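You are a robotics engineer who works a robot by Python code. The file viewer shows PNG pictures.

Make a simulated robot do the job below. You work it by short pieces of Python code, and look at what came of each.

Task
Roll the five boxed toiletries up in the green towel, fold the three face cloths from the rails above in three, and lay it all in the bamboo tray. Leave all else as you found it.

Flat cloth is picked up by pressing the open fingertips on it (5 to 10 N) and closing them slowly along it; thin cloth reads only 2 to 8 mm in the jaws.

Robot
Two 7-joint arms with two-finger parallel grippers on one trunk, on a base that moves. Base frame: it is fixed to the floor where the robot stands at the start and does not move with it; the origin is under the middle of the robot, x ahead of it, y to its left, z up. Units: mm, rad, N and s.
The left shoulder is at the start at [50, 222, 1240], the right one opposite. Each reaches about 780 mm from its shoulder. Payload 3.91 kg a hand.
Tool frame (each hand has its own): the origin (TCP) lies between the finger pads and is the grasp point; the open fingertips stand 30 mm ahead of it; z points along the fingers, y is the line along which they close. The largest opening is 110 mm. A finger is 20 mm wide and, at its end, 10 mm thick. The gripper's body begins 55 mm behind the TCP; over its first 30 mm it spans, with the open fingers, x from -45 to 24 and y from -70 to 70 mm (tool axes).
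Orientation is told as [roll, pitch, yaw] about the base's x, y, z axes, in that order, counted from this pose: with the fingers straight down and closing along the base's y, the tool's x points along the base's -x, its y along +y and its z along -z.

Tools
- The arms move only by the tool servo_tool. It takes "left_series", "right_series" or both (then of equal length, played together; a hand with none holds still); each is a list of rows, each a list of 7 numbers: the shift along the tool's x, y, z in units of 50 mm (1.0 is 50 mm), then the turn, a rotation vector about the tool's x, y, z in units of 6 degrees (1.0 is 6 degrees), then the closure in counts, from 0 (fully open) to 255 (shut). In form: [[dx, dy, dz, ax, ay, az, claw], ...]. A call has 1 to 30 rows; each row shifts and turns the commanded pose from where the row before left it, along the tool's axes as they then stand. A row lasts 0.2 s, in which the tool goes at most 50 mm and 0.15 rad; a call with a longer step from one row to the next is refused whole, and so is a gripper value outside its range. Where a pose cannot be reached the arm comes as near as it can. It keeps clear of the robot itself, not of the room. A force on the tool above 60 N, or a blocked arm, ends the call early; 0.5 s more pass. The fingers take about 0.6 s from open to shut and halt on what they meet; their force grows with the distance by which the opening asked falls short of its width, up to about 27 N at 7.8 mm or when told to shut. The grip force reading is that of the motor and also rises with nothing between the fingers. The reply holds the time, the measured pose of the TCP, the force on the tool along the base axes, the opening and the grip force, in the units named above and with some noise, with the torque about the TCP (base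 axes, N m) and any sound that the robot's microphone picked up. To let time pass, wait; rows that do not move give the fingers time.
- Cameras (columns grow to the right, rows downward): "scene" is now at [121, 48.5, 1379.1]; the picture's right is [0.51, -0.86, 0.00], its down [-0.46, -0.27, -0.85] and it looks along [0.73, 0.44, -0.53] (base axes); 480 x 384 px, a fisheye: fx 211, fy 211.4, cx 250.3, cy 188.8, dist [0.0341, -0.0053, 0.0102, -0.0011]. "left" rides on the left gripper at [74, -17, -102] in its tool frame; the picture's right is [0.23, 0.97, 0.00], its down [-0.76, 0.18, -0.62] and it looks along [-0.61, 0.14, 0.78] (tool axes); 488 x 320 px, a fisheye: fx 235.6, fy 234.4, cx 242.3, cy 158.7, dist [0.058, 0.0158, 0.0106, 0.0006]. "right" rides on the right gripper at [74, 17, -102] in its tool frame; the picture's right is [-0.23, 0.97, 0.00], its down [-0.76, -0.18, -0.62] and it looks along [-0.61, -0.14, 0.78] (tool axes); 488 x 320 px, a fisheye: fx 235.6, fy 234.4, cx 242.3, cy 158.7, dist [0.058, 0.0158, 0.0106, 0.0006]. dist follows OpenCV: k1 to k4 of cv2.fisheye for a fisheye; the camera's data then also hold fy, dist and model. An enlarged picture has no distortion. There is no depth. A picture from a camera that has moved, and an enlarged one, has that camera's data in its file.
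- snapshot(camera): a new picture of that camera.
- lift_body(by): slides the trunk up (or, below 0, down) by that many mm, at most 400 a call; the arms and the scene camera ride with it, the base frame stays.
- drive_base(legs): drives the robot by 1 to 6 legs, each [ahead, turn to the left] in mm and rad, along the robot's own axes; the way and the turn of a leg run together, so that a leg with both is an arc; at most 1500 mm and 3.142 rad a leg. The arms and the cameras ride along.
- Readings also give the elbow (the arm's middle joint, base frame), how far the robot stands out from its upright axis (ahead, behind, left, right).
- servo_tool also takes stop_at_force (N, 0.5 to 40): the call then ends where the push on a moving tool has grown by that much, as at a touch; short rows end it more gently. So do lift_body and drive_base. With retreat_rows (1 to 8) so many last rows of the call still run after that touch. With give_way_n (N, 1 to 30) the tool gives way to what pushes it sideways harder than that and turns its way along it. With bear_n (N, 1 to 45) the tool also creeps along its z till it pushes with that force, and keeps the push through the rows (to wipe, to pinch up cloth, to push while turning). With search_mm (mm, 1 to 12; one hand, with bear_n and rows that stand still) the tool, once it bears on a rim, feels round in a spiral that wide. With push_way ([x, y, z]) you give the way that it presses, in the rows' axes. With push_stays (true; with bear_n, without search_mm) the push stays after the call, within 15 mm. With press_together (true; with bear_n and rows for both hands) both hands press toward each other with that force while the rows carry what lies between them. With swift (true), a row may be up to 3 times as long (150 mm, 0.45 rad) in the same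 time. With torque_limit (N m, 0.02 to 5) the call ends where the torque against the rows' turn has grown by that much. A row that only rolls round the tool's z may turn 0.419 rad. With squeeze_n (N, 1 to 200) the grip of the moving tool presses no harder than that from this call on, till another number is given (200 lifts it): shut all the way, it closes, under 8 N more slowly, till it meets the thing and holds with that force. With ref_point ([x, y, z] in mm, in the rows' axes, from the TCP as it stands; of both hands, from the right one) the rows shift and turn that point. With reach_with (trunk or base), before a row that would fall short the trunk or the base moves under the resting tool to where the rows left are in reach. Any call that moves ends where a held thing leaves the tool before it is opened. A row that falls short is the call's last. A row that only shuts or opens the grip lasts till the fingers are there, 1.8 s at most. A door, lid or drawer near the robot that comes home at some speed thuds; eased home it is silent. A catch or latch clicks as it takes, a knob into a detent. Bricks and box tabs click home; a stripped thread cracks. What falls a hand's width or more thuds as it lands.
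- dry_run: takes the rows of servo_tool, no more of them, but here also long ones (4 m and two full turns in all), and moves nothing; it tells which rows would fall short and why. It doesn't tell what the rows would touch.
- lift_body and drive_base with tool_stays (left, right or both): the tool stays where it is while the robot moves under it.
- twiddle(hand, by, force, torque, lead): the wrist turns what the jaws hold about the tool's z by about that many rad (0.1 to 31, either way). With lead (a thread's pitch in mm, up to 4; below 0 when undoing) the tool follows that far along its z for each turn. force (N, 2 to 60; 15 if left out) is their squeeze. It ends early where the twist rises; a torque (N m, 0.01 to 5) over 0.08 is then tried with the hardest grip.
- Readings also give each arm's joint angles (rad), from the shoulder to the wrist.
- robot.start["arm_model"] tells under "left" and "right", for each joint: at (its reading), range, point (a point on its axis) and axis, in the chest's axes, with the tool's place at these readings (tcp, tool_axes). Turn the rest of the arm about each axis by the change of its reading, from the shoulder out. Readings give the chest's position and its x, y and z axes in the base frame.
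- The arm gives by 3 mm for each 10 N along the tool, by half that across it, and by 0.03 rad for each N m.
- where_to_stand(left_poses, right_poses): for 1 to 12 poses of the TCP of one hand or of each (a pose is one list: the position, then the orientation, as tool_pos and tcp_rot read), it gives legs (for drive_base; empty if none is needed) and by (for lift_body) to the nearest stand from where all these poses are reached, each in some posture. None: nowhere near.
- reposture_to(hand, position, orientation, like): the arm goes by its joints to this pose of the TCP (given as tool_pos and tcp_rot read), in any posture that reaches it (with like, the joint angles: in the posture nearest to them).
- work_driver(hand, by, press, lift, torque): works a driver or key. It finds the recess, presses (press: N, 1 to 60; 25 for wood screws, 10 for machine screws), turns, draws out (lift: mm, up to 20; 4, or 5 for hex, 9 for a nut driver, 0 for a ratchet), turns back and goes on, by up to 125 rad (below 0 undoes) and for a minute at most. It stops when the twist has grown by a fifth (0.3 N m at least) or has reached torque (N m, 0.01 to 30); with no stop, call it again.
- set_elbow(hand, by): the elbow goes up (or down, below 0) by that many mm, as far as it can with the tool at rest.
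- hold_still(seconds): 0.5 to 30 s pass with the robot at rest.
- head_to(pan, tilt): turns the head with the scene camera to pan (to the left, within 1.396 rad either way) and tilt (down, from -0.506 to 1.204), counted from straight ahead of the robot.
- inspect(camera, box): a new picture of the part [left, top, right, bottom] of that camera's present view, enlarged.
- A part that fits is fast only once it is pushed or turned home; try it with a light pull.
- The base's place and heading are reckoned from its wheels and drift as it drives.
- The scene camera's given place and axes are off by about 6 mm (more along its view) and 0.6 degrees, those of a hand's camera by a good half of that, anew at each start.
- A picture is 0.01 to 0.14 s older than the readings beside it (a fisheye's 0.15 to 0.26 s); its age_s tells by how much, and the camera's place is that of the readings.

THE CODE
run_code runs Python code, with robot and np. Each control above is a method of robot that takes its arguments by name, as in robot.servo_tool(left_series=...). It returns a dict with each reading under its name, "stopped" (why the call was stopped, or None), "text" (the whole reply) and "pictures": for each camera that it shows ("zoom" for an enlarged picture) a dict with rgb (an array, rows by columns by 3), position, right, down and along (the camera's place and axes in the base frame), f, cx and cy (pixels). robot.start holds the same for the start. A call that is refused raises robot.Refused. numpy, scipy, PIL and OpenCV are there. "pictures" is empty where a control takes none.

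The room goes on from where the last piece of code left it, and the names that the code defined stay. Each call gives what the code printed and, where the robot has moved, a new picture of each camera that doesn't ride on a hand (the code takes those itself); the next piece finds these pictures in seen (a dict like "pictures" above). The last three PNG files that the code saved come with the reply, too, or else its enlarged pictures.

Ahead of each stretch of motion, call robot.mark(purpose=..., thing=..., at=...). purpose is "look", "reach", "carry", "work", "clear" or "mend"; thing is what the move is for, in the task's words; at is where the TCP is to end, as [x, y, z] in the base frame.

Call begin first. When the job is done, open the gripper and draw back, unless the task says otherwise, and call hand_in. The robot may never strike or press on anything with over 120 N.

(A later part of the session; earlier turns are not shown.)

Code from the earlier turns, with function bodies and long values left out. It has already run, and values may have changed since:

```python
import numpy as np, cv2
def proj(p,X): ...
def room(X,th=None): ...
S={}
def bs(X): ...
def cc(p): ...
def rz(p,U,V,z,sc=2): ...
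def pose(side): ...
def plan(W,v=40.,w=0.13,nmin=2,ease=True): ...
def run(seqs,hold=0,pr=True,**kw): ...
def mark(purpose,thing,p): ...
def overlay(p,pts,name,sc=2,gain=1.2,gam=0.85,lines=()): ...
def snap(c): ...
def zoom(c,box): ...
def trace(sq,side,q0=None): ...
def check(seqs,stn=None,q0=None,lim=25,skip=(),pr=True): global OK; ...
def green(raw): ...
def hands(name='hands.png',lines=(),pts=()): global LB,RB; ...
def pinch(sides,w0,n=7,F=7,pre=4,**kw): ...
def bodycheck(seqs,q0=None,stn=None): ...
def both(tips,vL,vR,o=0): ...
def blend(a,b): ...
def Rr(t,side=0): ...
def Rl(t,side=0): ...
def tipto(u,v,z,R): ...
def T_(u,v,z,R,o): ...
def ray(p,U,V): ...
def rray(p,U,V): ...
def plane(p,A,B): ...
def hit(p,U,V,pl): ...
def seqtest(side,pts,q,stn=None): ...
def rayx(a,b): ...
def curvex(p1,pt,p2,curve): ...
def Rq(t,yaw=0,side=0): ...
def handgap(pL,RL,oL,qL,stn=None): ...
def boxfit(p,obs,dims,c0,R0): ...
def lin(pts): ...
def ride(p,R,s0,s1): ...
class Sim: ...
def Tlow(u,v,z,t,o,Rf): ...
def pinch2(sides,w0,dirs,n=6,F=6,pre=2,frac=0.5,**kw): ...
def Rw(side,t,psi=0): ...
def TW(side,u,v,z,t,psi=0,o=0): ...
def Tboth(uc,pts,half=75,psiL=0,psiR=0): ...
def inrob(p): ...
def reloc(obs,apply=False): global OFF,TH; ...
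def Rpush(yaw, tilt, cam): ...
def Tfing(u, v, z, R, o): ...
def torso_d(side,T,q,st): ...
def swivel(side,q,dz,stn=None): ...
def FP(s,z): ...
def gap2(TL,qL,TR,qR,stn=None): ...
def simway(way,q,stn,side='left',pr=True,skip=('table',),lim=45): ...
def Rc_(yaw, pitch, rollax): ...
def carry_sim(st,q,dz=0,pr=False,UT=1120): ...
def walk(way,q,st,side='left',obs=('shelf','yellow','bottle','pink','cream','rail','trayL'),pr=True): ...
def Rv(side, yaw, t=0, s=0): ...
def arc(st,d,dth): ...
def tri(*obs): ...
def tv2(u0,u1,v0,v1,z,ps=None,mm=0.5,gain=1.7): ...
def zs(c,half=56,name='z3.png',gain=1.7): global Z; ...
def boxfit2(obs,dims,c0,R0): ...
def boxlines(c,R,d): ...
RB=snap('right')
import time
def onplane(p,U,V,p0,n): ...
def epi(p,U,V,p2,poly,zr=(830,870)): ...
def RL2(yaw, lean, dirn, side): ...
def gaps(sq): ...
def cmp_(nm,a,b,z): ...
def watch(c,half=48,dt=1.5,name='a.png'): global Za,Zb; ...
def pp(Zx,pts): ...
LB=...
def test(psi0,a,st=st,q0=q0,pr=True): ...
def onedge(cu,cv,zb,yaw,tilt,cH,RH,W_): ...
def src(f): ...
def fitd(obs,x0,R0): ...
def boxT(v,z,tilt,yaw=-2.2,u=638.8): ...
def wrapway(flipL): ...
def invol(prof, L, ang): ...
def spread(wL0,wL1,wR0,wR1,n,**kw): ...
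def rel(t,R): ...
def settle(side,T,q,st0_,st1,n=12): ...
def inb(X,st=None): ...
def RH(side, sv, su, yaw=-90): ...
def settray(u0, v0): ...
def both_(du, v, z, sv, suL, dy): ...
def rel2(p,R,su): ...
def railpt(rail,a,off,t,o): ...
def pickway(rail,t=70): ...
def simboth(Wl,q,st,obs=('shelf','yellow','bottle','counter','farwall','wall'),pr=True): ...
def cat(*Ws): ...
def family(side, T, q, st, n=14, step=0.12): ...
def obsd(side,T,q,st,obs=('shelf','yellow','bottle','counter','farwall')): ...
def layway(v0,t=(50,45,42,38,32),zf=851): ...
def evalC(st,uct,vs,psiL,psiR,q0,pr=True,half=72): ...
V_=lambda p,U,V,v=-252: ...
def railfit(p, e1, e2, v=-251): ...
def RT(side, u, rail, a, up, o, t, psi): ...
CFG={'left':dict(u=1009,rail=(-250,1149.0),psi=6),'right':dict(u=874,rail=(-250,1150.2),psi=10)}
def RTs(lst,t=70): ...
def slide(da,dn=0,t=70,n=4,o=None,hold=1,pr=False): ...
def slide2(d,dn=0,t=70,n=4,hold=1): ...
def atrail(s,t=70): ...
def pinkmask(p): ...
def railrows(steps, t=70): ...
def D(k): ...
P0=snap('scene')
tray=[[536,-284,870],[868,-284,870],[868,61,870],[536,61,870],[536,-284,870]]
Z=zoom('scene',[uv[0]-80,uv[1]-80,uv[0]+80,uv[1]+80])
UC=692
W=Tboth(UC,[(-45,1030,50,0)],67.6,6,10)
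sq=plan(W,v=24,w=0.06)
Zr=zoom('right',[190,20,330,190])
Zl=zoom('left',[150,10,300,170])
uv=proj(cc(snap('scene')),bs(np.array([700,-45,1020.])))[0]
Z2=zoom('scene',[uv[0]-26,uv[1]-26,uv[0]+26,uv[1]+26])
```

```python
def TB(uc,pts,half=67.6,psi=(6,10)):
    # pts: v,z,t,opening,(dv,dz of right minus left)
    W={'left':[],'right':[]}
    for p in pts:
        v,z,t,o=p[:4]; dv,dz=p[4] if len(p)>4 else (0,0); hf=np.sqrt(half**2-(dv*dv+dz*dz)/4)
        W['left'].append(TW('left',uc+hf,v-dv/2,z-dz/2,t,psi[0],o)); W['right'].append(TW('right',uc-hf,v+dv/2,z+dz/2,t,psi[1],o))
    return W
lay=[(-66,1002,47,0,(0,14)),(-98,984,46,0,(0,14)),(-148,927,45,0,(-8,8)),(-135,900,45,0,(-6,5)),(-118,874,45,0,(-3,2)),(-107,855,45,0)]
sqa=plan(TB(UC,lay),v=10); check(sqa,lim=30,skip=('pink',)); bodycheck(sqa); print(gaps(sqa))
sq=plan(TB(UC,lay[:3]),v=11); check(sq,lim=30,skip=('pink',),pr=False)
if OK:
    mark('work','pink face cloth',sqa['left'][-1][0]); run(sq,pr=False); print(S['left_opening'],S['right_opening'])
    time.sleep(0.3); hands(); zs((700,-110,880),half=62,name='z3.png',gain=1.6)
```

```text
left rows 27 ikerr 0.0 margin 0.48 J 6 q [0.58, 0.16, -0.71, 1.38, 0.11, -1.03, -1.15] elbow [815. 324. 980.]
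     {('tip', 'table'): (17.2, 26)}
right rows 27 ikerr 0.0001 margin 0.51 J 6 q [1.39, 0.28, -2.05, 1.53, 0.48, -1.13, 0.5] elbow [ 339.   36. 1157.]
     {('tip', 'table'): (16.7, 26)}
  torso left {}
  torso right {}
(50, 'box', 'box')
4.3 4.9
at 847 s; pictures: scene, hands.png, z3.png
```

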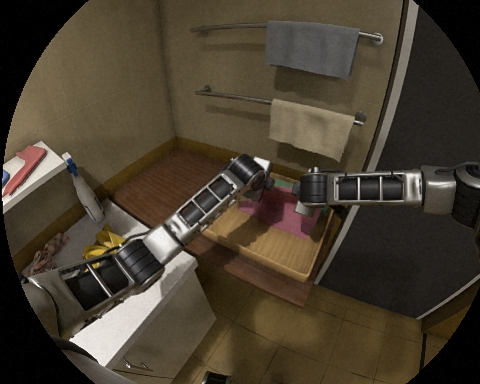

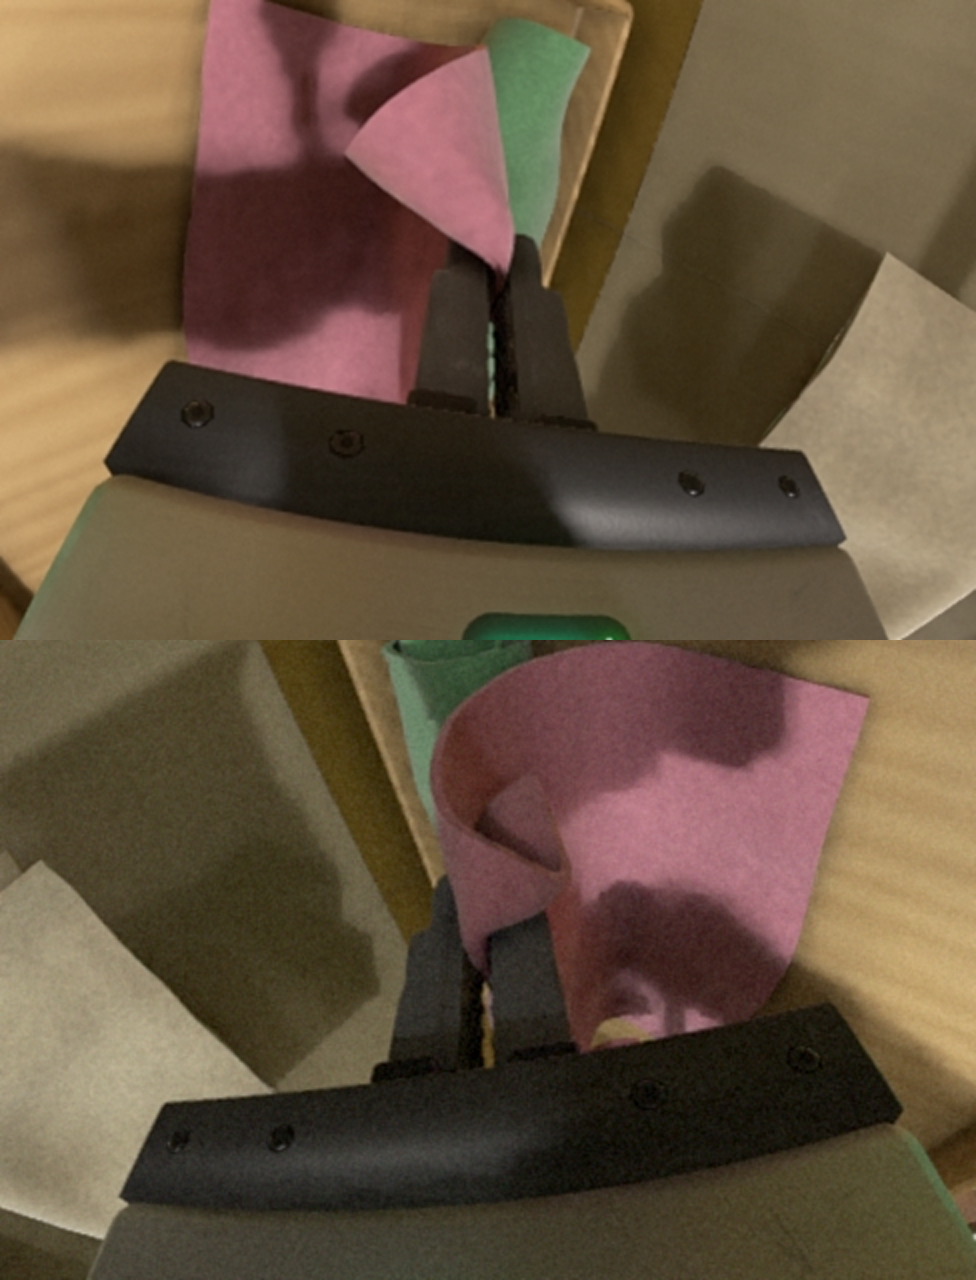

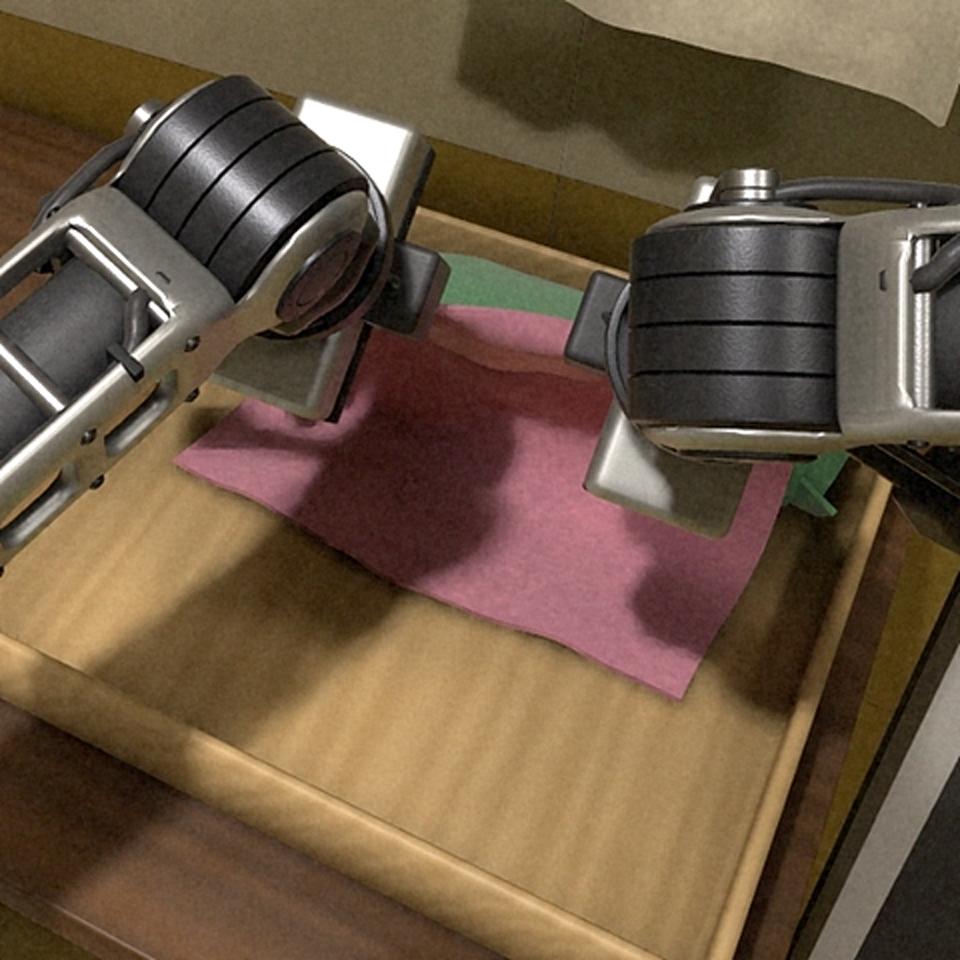

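```python
print('hem L',rz(Z,176,460,838).round(1),'mid',rz(Z,400,583,838).round(1),rz(Z,540,637,838).round(1),'hem R',rz(Z,682,699,838).round(1),tri((RB,868,57),(Z,682,699)))
print([rz(LB,U,V,838).round(1).tolist() for U,V in[(208,10),(190,200),(185,340)]],[rz(RB,U,V,838).round(1).tolist() for U,V in[(868,57),(830,180),(795,320)]])
```

```text
hem L [831.4 -86.6 838. ] mid [707.5 -70.3 838. ] [643.9 -72.4 838. ] hem R [582.5 -71.  838. ] (array([581. , -68.1, 840.6]), np.float64(1.6))
[[820.6, -82.1, 838.0], [755.5, -76.3, 838.0], [695.7, -68.1, 838.0]] [[580.2, -67.7, 838.0], [625.0, -70.0, 838.0], [698.2, -65.4, 838.0]]
at 847 s; pictures: none, as the robot has not moved
```

```python
lay2=[(-131,900,45,0,(-2,5)),(-112,875,45,0,(3,2)),(-98,857,45,0,(6,0))]
sq=plan(TB(UC,lay2),v=9); check(sq,lim=30,skip=('pink',))
if OK:
    run(sq,pr=False); print(S['left_opening'],S['right_opening'],{s:room(S[s+'_wrist_force']) for s in CFG})
    time.sleep(0.3); hands(); zs((700,-110,860),half=56,name='z3.png',gain=1.6)
```

```text
left rows 12 ikerr 0.0 margin 0.51 J 2 q [0.57, 0.18, -0.72, 1.42, 0.11, -1.05, -1.13] elbow [819. 328. 978.]
     {('tip', 'table'): (19.2, 11)}
right rows 12 ikerr 0.0001 margin 0.52 J 3 q [1.39, 0.29, -2.05, 1.58, 0.47, -1.17, 0.52] elbow [ 338.   36. 1157.]
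     {('tip', 'table'): (18.7, 11)}
4.3 4.9 {'left': array([ 0.86, -0.86,  2.2 ]), 'right': array([ 3.52, -0.05, -1.7 ])}
at 850 s; pictures: scene, hands.png, z3.png
```

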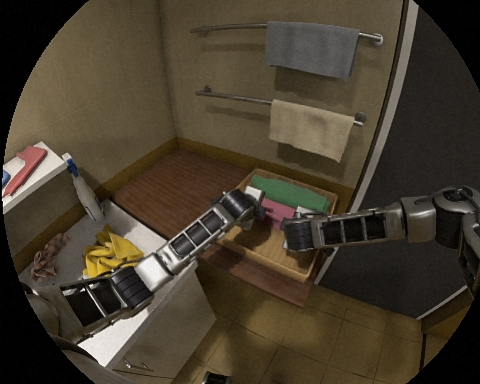

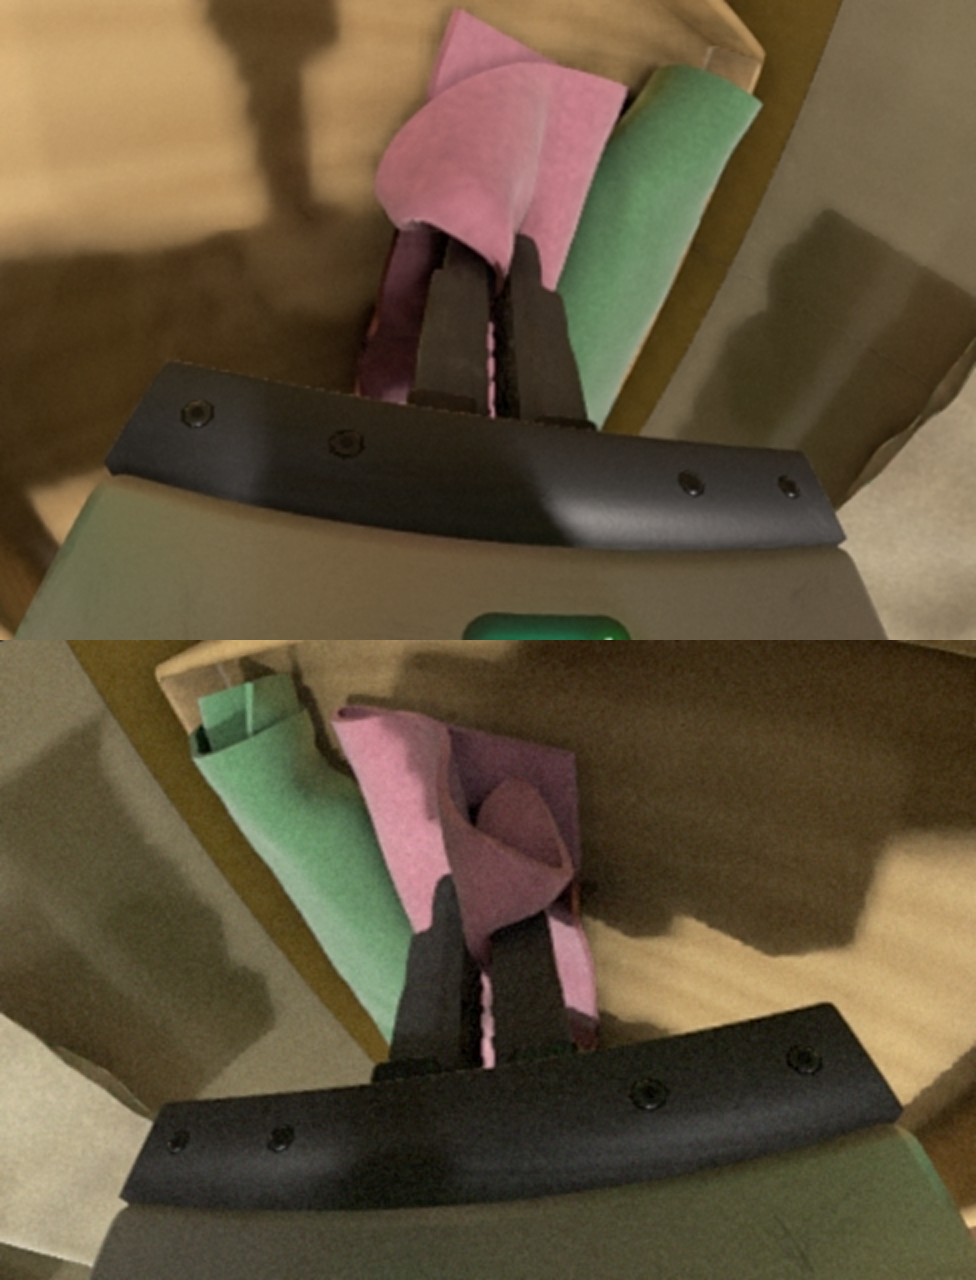

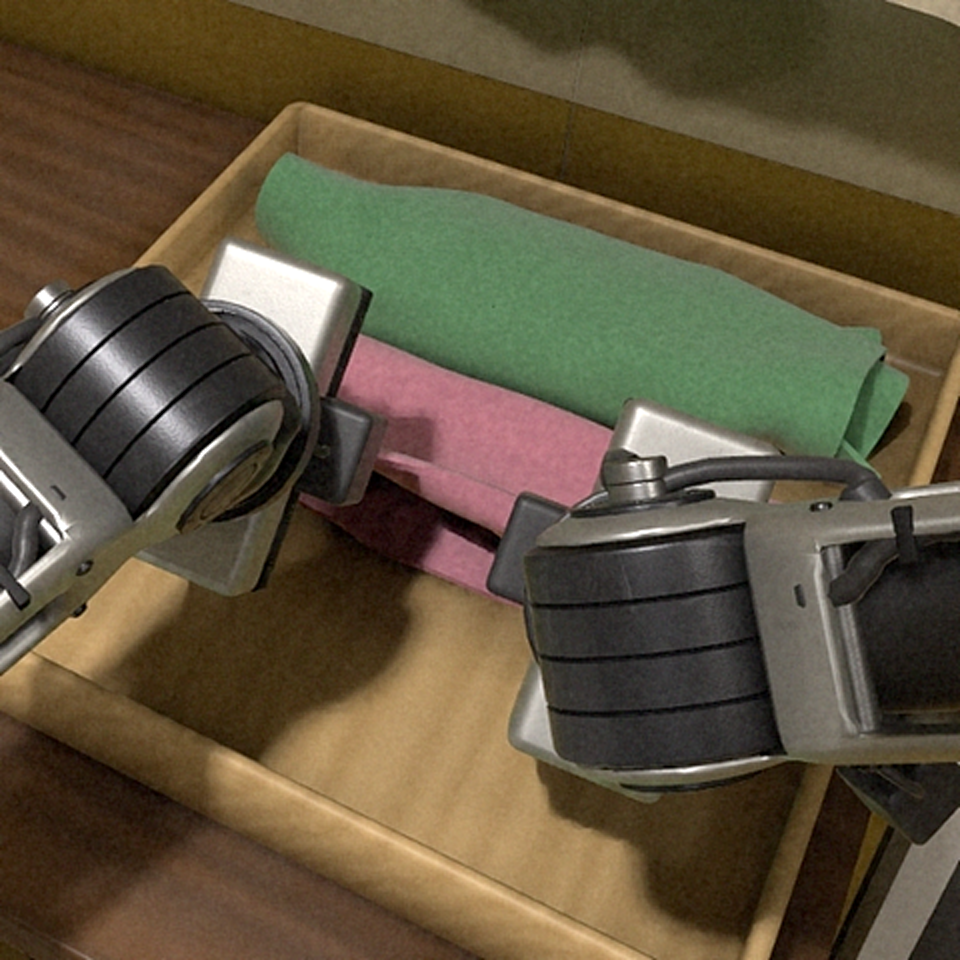

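```python
Zr=zoom('right',[160,20,330,200]); overlay(Zr,[],'b.png',gain=2.0); Zl=zoom('left',[160,0,330,180]); overlay(Zl,[],'a.png',gain=1.4);
print('hemL',rz(LB,459,10,838).round(1),'F2 L',rz(LB,626,88,848).round(1),rz(LB,560,280,848).round(1),'hemR',rz(RB,577,113,838).round(1),'F2 R',rz(RB,333,76,846).round(1),rz(RB,412,290,848).round(1))
```

```text
hemL [828.2 -86.3 838. ] F2 L [ 818.4 -174.8  848. ] [ 726.6 -172.1  848. ] hemR [580.1 -65.6 838. ] F2 R [ 572.1 -163.7  846. ] [ 693.7 -178.1  848. ]
at 850 s; pictures: b.png, a.png
```

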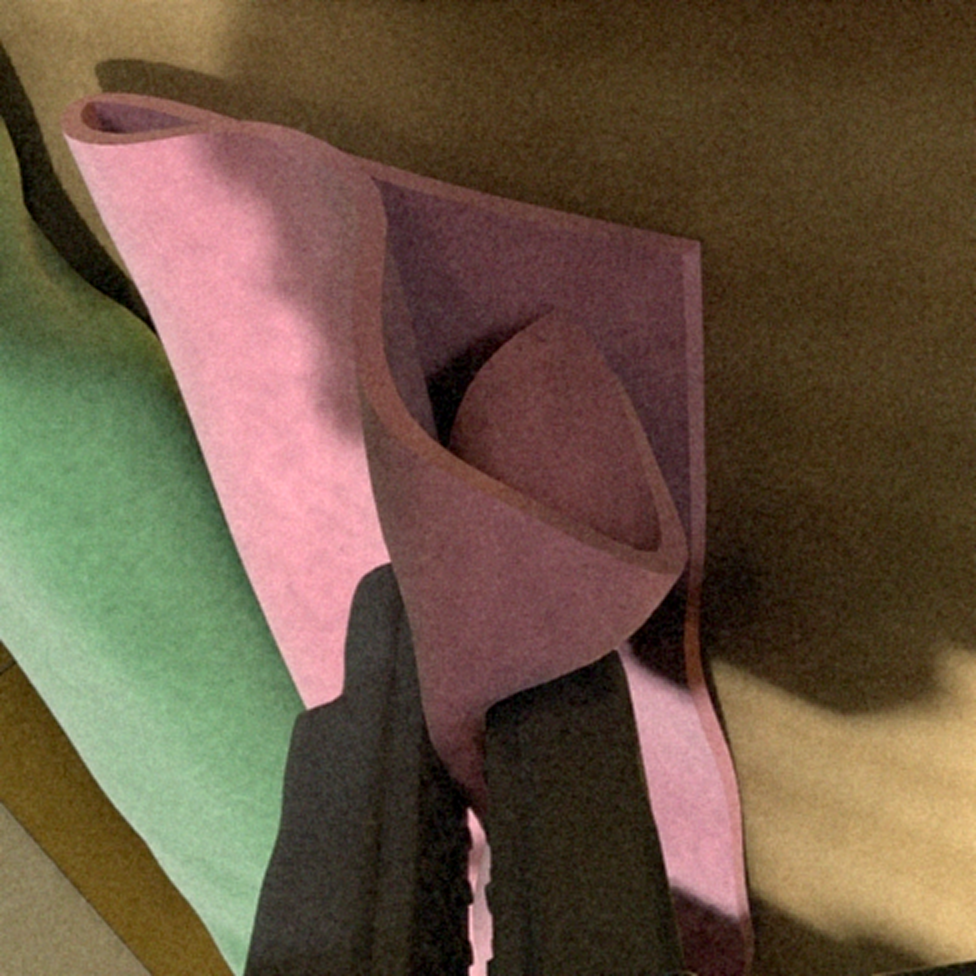

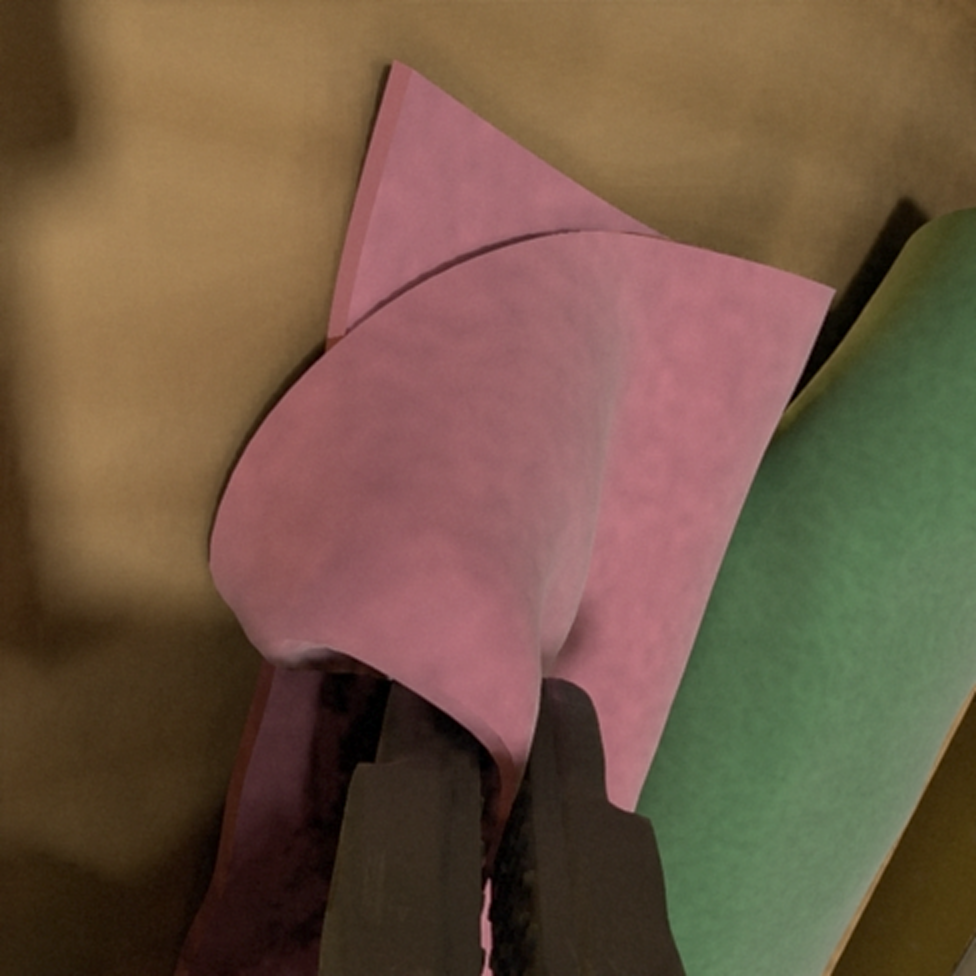

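```python
print('R: hem',rz(Zr,700,242,839).round(1),'F2',rz(Zr,65,130,842).round(1),'liftoff',rz(Zr,375,180,842).round(1),'flap corner',rz(Zr,550,310,840).round(1),'flap edge',rz(Zr,455,420,840).round(1))
print('L: hem',rz(Zl,397,62,839).round(1),'F2',rz(Zl,834,290,846).round(1),'edge',[rz(Zl,U,V,843).round(1).tolist() for U,V in[(670,240),(560,232),(430,275),(330,350),(215,560),(275,660)]])
for s in CFG:
    p,R=pose(s); print(s,(p+30*R[:,2]).round(1))
uv=proj(cc(snap('scene')),bs(np.array([700,-100,850.])))[0]; Z2=zoom('scene',[uv[0]-20,uv[1]-20,uv[0]+20,uv[1]+20]); overlay(Z2,[],'c.png',gain=2.4);
Zr2=zoom('right',[215,130,305,215]); overlay(Zr2,[],'b.png',gain=2.6); Zl2=zoom('left',[190,100,290,215]); overlay(Zl2,[],'a.png',gain=2.2);
```

```text
R: hem [579.5 -65.6 839. ] F2 [ 575.6 -173.8  842. ] liftoff [ 576.4 -106.9  842. ] flap corner [589.3 -85.7 840. ] flap edge [ 608.7 -107.   840. ]
L: hem [828.4 -84.4 839. ] F2 [ 818.6 -180.7  846. ] edge [[819.4, -135.0, 843.0], [817.2, -111.5, 843.0], [810.1, -90.5, 843.0], [801.1, -77.4, 843.0], [778.1, -65.0, 843.0], [764.5, -75.6, 843.0]]
left [ 759.5 -100.6  857.4]
right [624.1 -94.7 857.1]
at 850 s; pictures: c.png, b.png, a.png
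```

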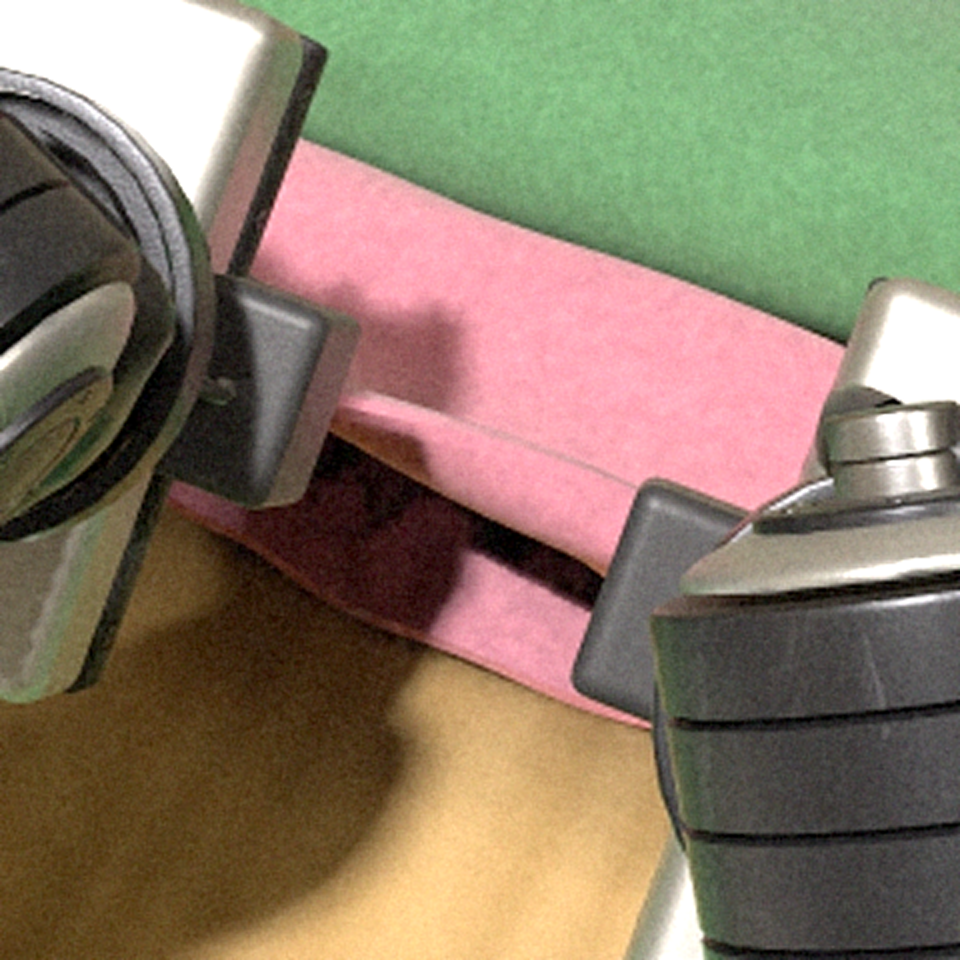

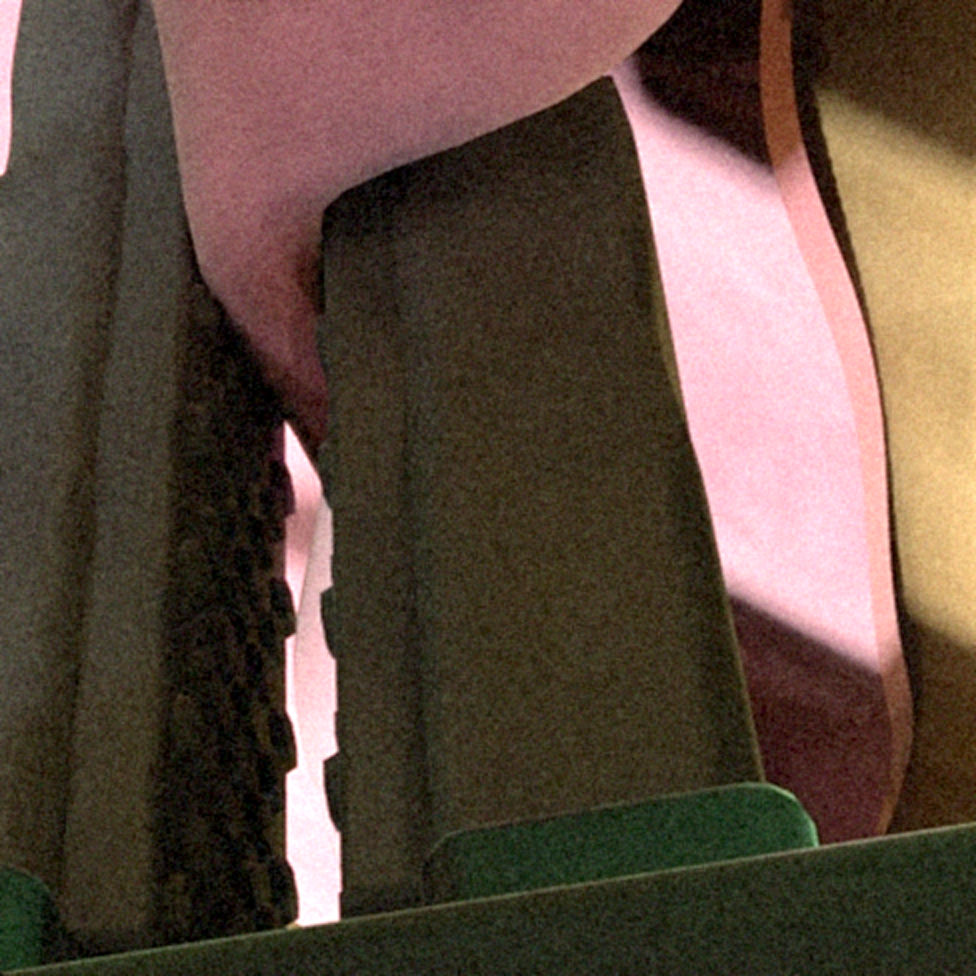

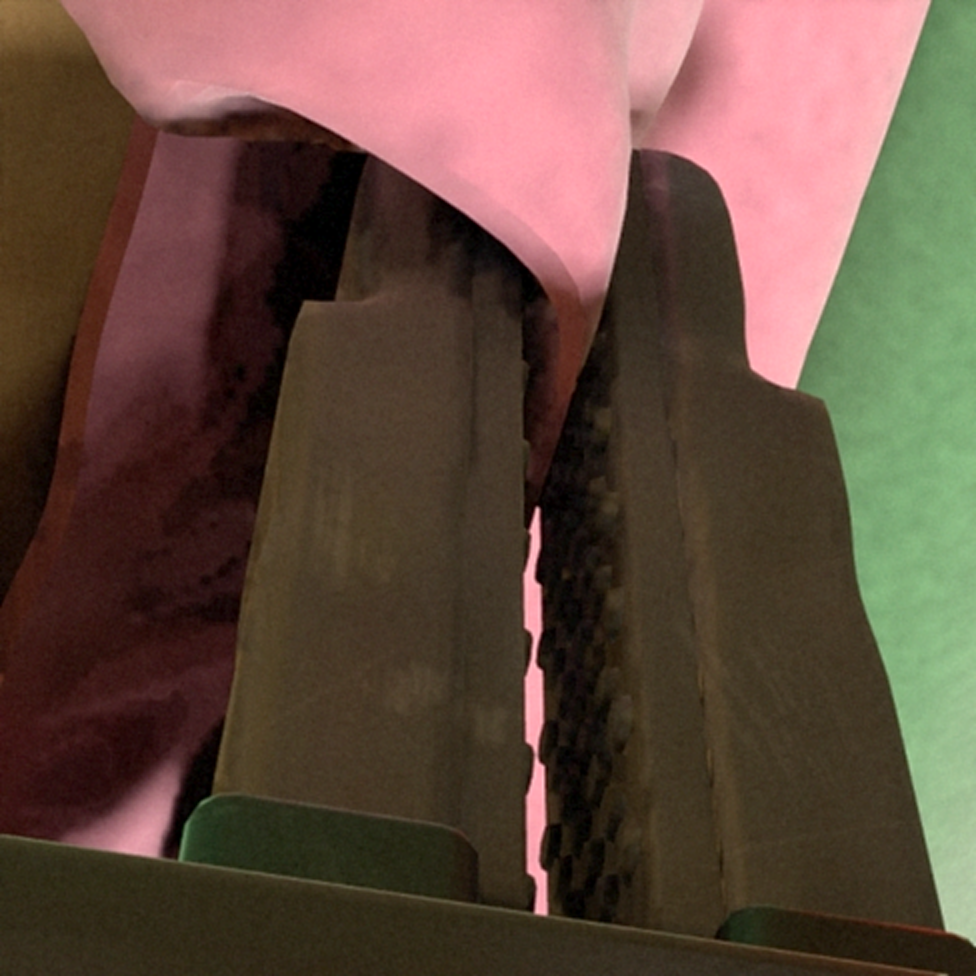

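```python
def line2(p,U,V,u=None):
    a,d=rray(p,U,V); d2=d[1:]/np.linalg.norm(d[1:]); n=np.array([-d2[1],d2[0]]); 
    if n[1]<0:n=-n
    X=a+d*(860-a[2])/d[2]
    return n,n@a[1:],X.round(1)
Ls=[line2(Z2,*q) for q in[(320,148),(560,245),(830,340)]]+[line2(LB,*q) for q in[(620,105),(590,190),(562,275)]]+[line2(RB,*q) for q in[(340,92),(375,190),(410,285)]]
for n,c,X in Ls:
    # circle of radius r resting on z=836, tangent to line: n.(v,836+r)+r=c
    print(X,np.round(np.degrees(np.arctan2(-n[0],n[1])),1),[ (r,round((c-r-n[1]*(836+r))/n[0]-r,1)) for r in(6,9,12,15,18)])
```

```text
[ 761.3 -156.8  860. ] 44.7 [(6, np.float64(-172.5)), (9, np.float64(-168.2)), (12, np.float64(-163.9)), (15, np.float64(-159.6)), (18, np.float64(-155.3))]
[ 708.8 -154.5  860. ] 44.8 [(6, np.float64(-170.1)), (9, np.float64(-165.8)), (12, np.float64(-161.6)), (15, np.float64(-157.3)), (18, np.float64(-153.0))]
[ 654.5 -155.6  860. ] 44.8 [(6, np.float64(-171.2)), (9, np.float64(-167.0)), (12, np.float64(-162.7)), (15, np.float64(-158.4)), (18, np.float64(-154.1))]
[ 812.  -151.1  860. ] 27.4 [(6, np.float64(-178.8)), (9, np.float64(-169.5)), (12, np.float64(-160.2)), (15, np.float64(-150.9)), (18, np.float64(-141.6))]
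[ 778.3 -149.1  860. ] 27.7 [(6, np.float64(-176.5)), (9, np.float64(-167.3)), (12, np.float64(-158.1)), (15, np.float64(-148.9)), (18, np.float64(-139.8))]
[ 740.7 -149.4  860. ] 27.6 [(6, np.float64(-176.9)), (9, np.float64(-167.7)), (12, np.float64(-158.5)), (15, np.float64(-149.3)), (18, np.float64(-140.1))]
[ 569.9 -134.8  860. ] 25.9 [(6, np.float64(-164.1)), (9, np.float64(-154.1)), (12, np.float64(-144.1)), (15, np.float64(-134.1)), (18, np.float64(-124.0))]
[ 609.7 -141.1  860. ] 24.9 [(6, np.float64(-171.5)), (9, np.float64(-161.0)), (12, np.float64(-150.4)), (15, np.float64(-139.8)), (18, np.float64(-129.3))]
[ 664.5 -150.1  860. ] 23.6 [(6, np.float64(-182.3)), (9, np.float64(-170.9)), (12, np.float64(-159.6)), (15, np.float64(-148.2)), (18, np.float64(-136.8))]
at 850 s; pictures: none, as the robot has not moved
```

```python
rel=[(-96,855,45,22,(6,0)),(-86,858,45,26,(6,0)),(-62,874,45,26,(4,0)),(-55,915,46,32,(0,0)),(-75,990,52,40,(0,0))]
sq=plan(TB(UC,rel),v=[1.0,6,10,18,28]); check(sq,lim=25,skip=('pink',))
if OK:
    mark('clear','pink face cloth',sq['left'][-1][0]); run(sq,pr=False); print(S['left_opening'],S['right_opening'])
    time.sleep(0.5); hands(); zs((700,-110,860),half=56,name='z3.png',gain=1.6)
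```

```text
left rows 15 ikerr 0.0 margin 0.57 J 2 q [0.6, 0.24, -0.63, 1.82, 0.14, -1.33, -1.14] elbow [839. 330. 988.]
     {('tip', 'table'): (9.3, 3), ('fing', 'table'): (24.1, 3)}
right rows 15 ikerr 0.0 margin 0.52 J 3 q [1.62, 0.34, -1.95, 1.89, 0.57, -1.44, 0.48] elbow [ 325.   28. 1226.]
     {('tip', 'table'): (8.8, 3), ('fing', 'table'): (23.4, 3)}
39.4 40.0
at 854 s; pictures: scene, hands.png, z3.png
```

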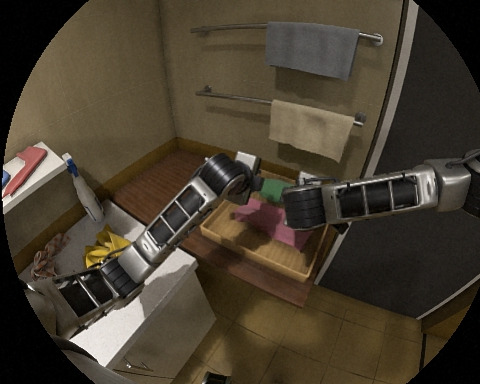

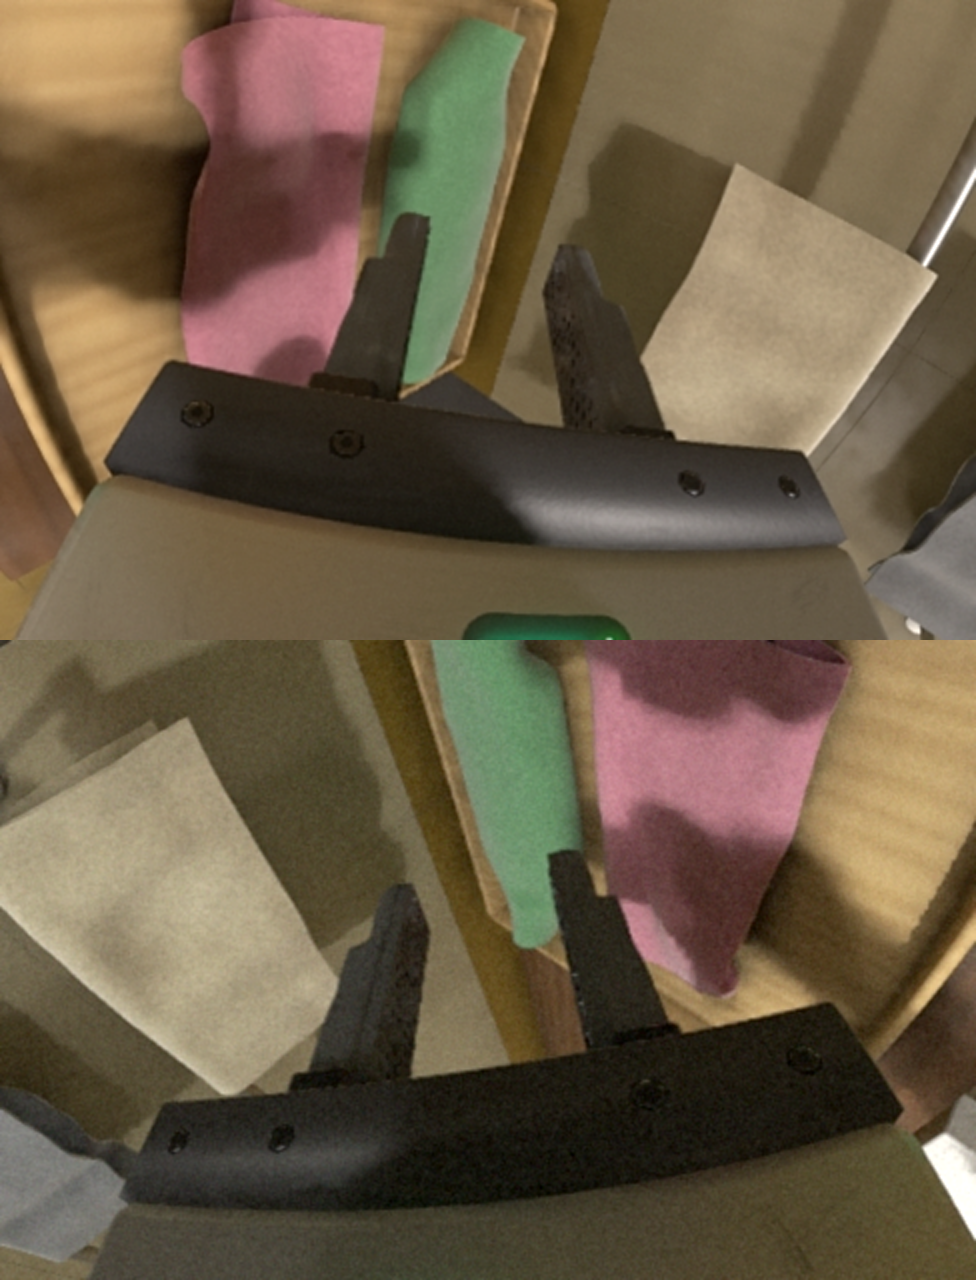

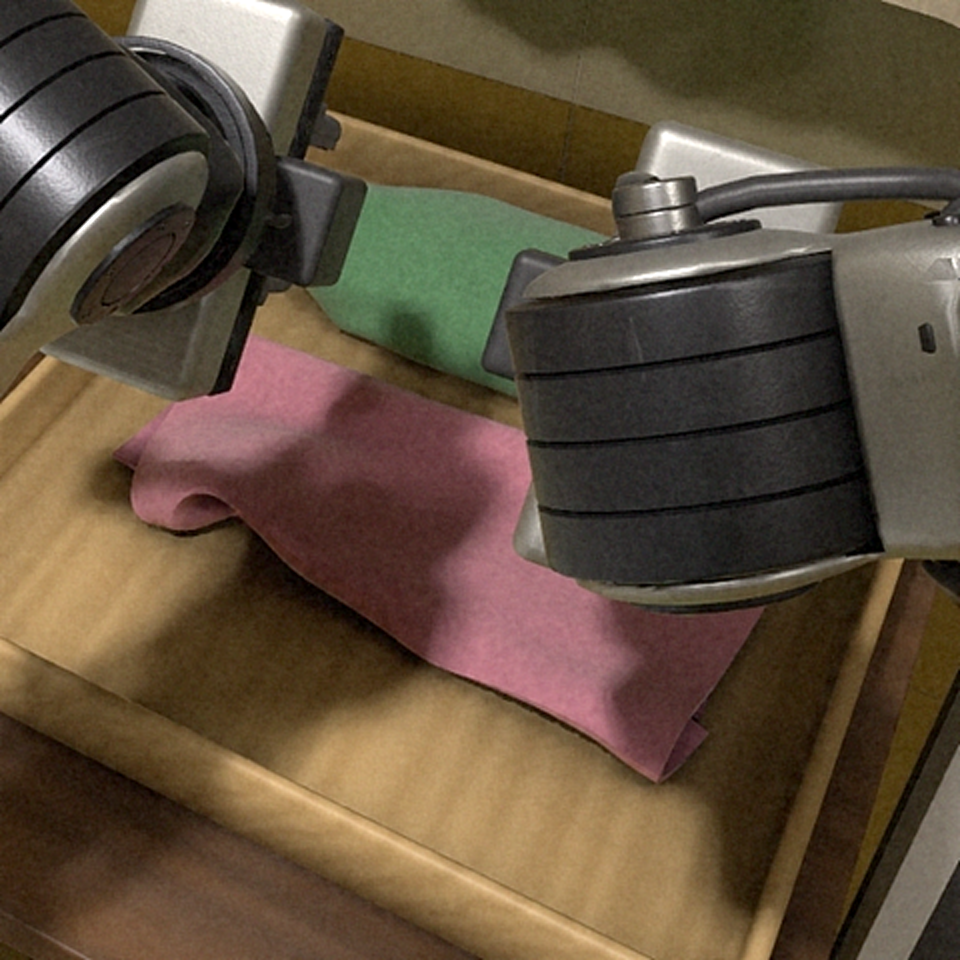

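```python
print('far',[rz(Z,U,V,850).round(0).tolist() for U,V in[(255,336),(400,385),(520,428)]])
print('near',[rz(Z,U,V,842).round(0).tolist() for U,V in[(135,505),(180,530),(245,520),(300,572),(430,662),(560,718),(660,782)]])
print('corners',rz(Z,112,458,838).round(0),rz(Z,708,735,838).round(0),rz(Z,693,716,838).round(0))
print('LB far',[rz(LB,U,V,850).round(0).tolist() for U,V in[(384,28),(362,200),(350,300)]],'near',[rz(LB,U,V,843).round(0).tolist() for U,V in[(183,50),(210,145),(187,230),(183,340)]])
print('RB far',[rz(RB,U,V,850).round(0).tolist() for U,V in[(587,5),(597,150),(615,260)]],'near',[rz(RB,U,V,843).round(0).tolist() for U,V in[(849,25),(800,170),(740,320)]])
uv=proj(cc(snap('scene')),bs(np.array([590,-60,845.])))[0]; Z2=zoom('scene',[uv[0]-18,uv[1]-18,uv[0]+18,uv[1]+18]); overlay(Z2,[],'c.png',gain=2.2);
uv=proj(cc(snap('scene')),bs(np.array([790,-70,845.])))[0]; Z3=zoom('scene',[uv[0]-18,uv[1]-18,uv[0]+18,uv[1]+18]); overlay(Z3,[],'a.png',gain=2.2);
Zr=zoom('right',[340,0,440,60]); overlay(Zr,[],'b.png',gain=2.2);
```

```text
far [[810.0, -144.0, 850.0], [742.0, -147.0, 850.0], [688.0, -149.0, 850.0]]
near [[808.0, -41.0, 842.0], [786.0, -39.0, 842.0], [766.0, -56.0, 842.0], [735.0, -43.0, 842.0], [674.0, -29.0, 842.0], [624.0, -30.0, 842.0], [585.0, -22.0, 842.0]]
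corners [832. -62. 838.] [576. -51. 838.] [584. -56. 838.]
LB far [[820.0, -142.0, 850.0], [716.0, -145.0, 850.0], [643.0, -143.0, 850.0]] near [[801.0, -35.0, 843.0], [757.0, -49.0, 843.0], [716.0, -36.0, 843.0], [653.0, -26.0, 843.0]]
RB far [[591.0, -145.0, 850.0], [682.0, -149.0, 850.0], [771.0, -140.0, 850.0]] near [[585.0, -20.0, 843.0], [654.0, -28.0, 843.0], [771.0, -40.0, 843.0]]
at 854 s; pictures: c.png, a.png, b.png
```

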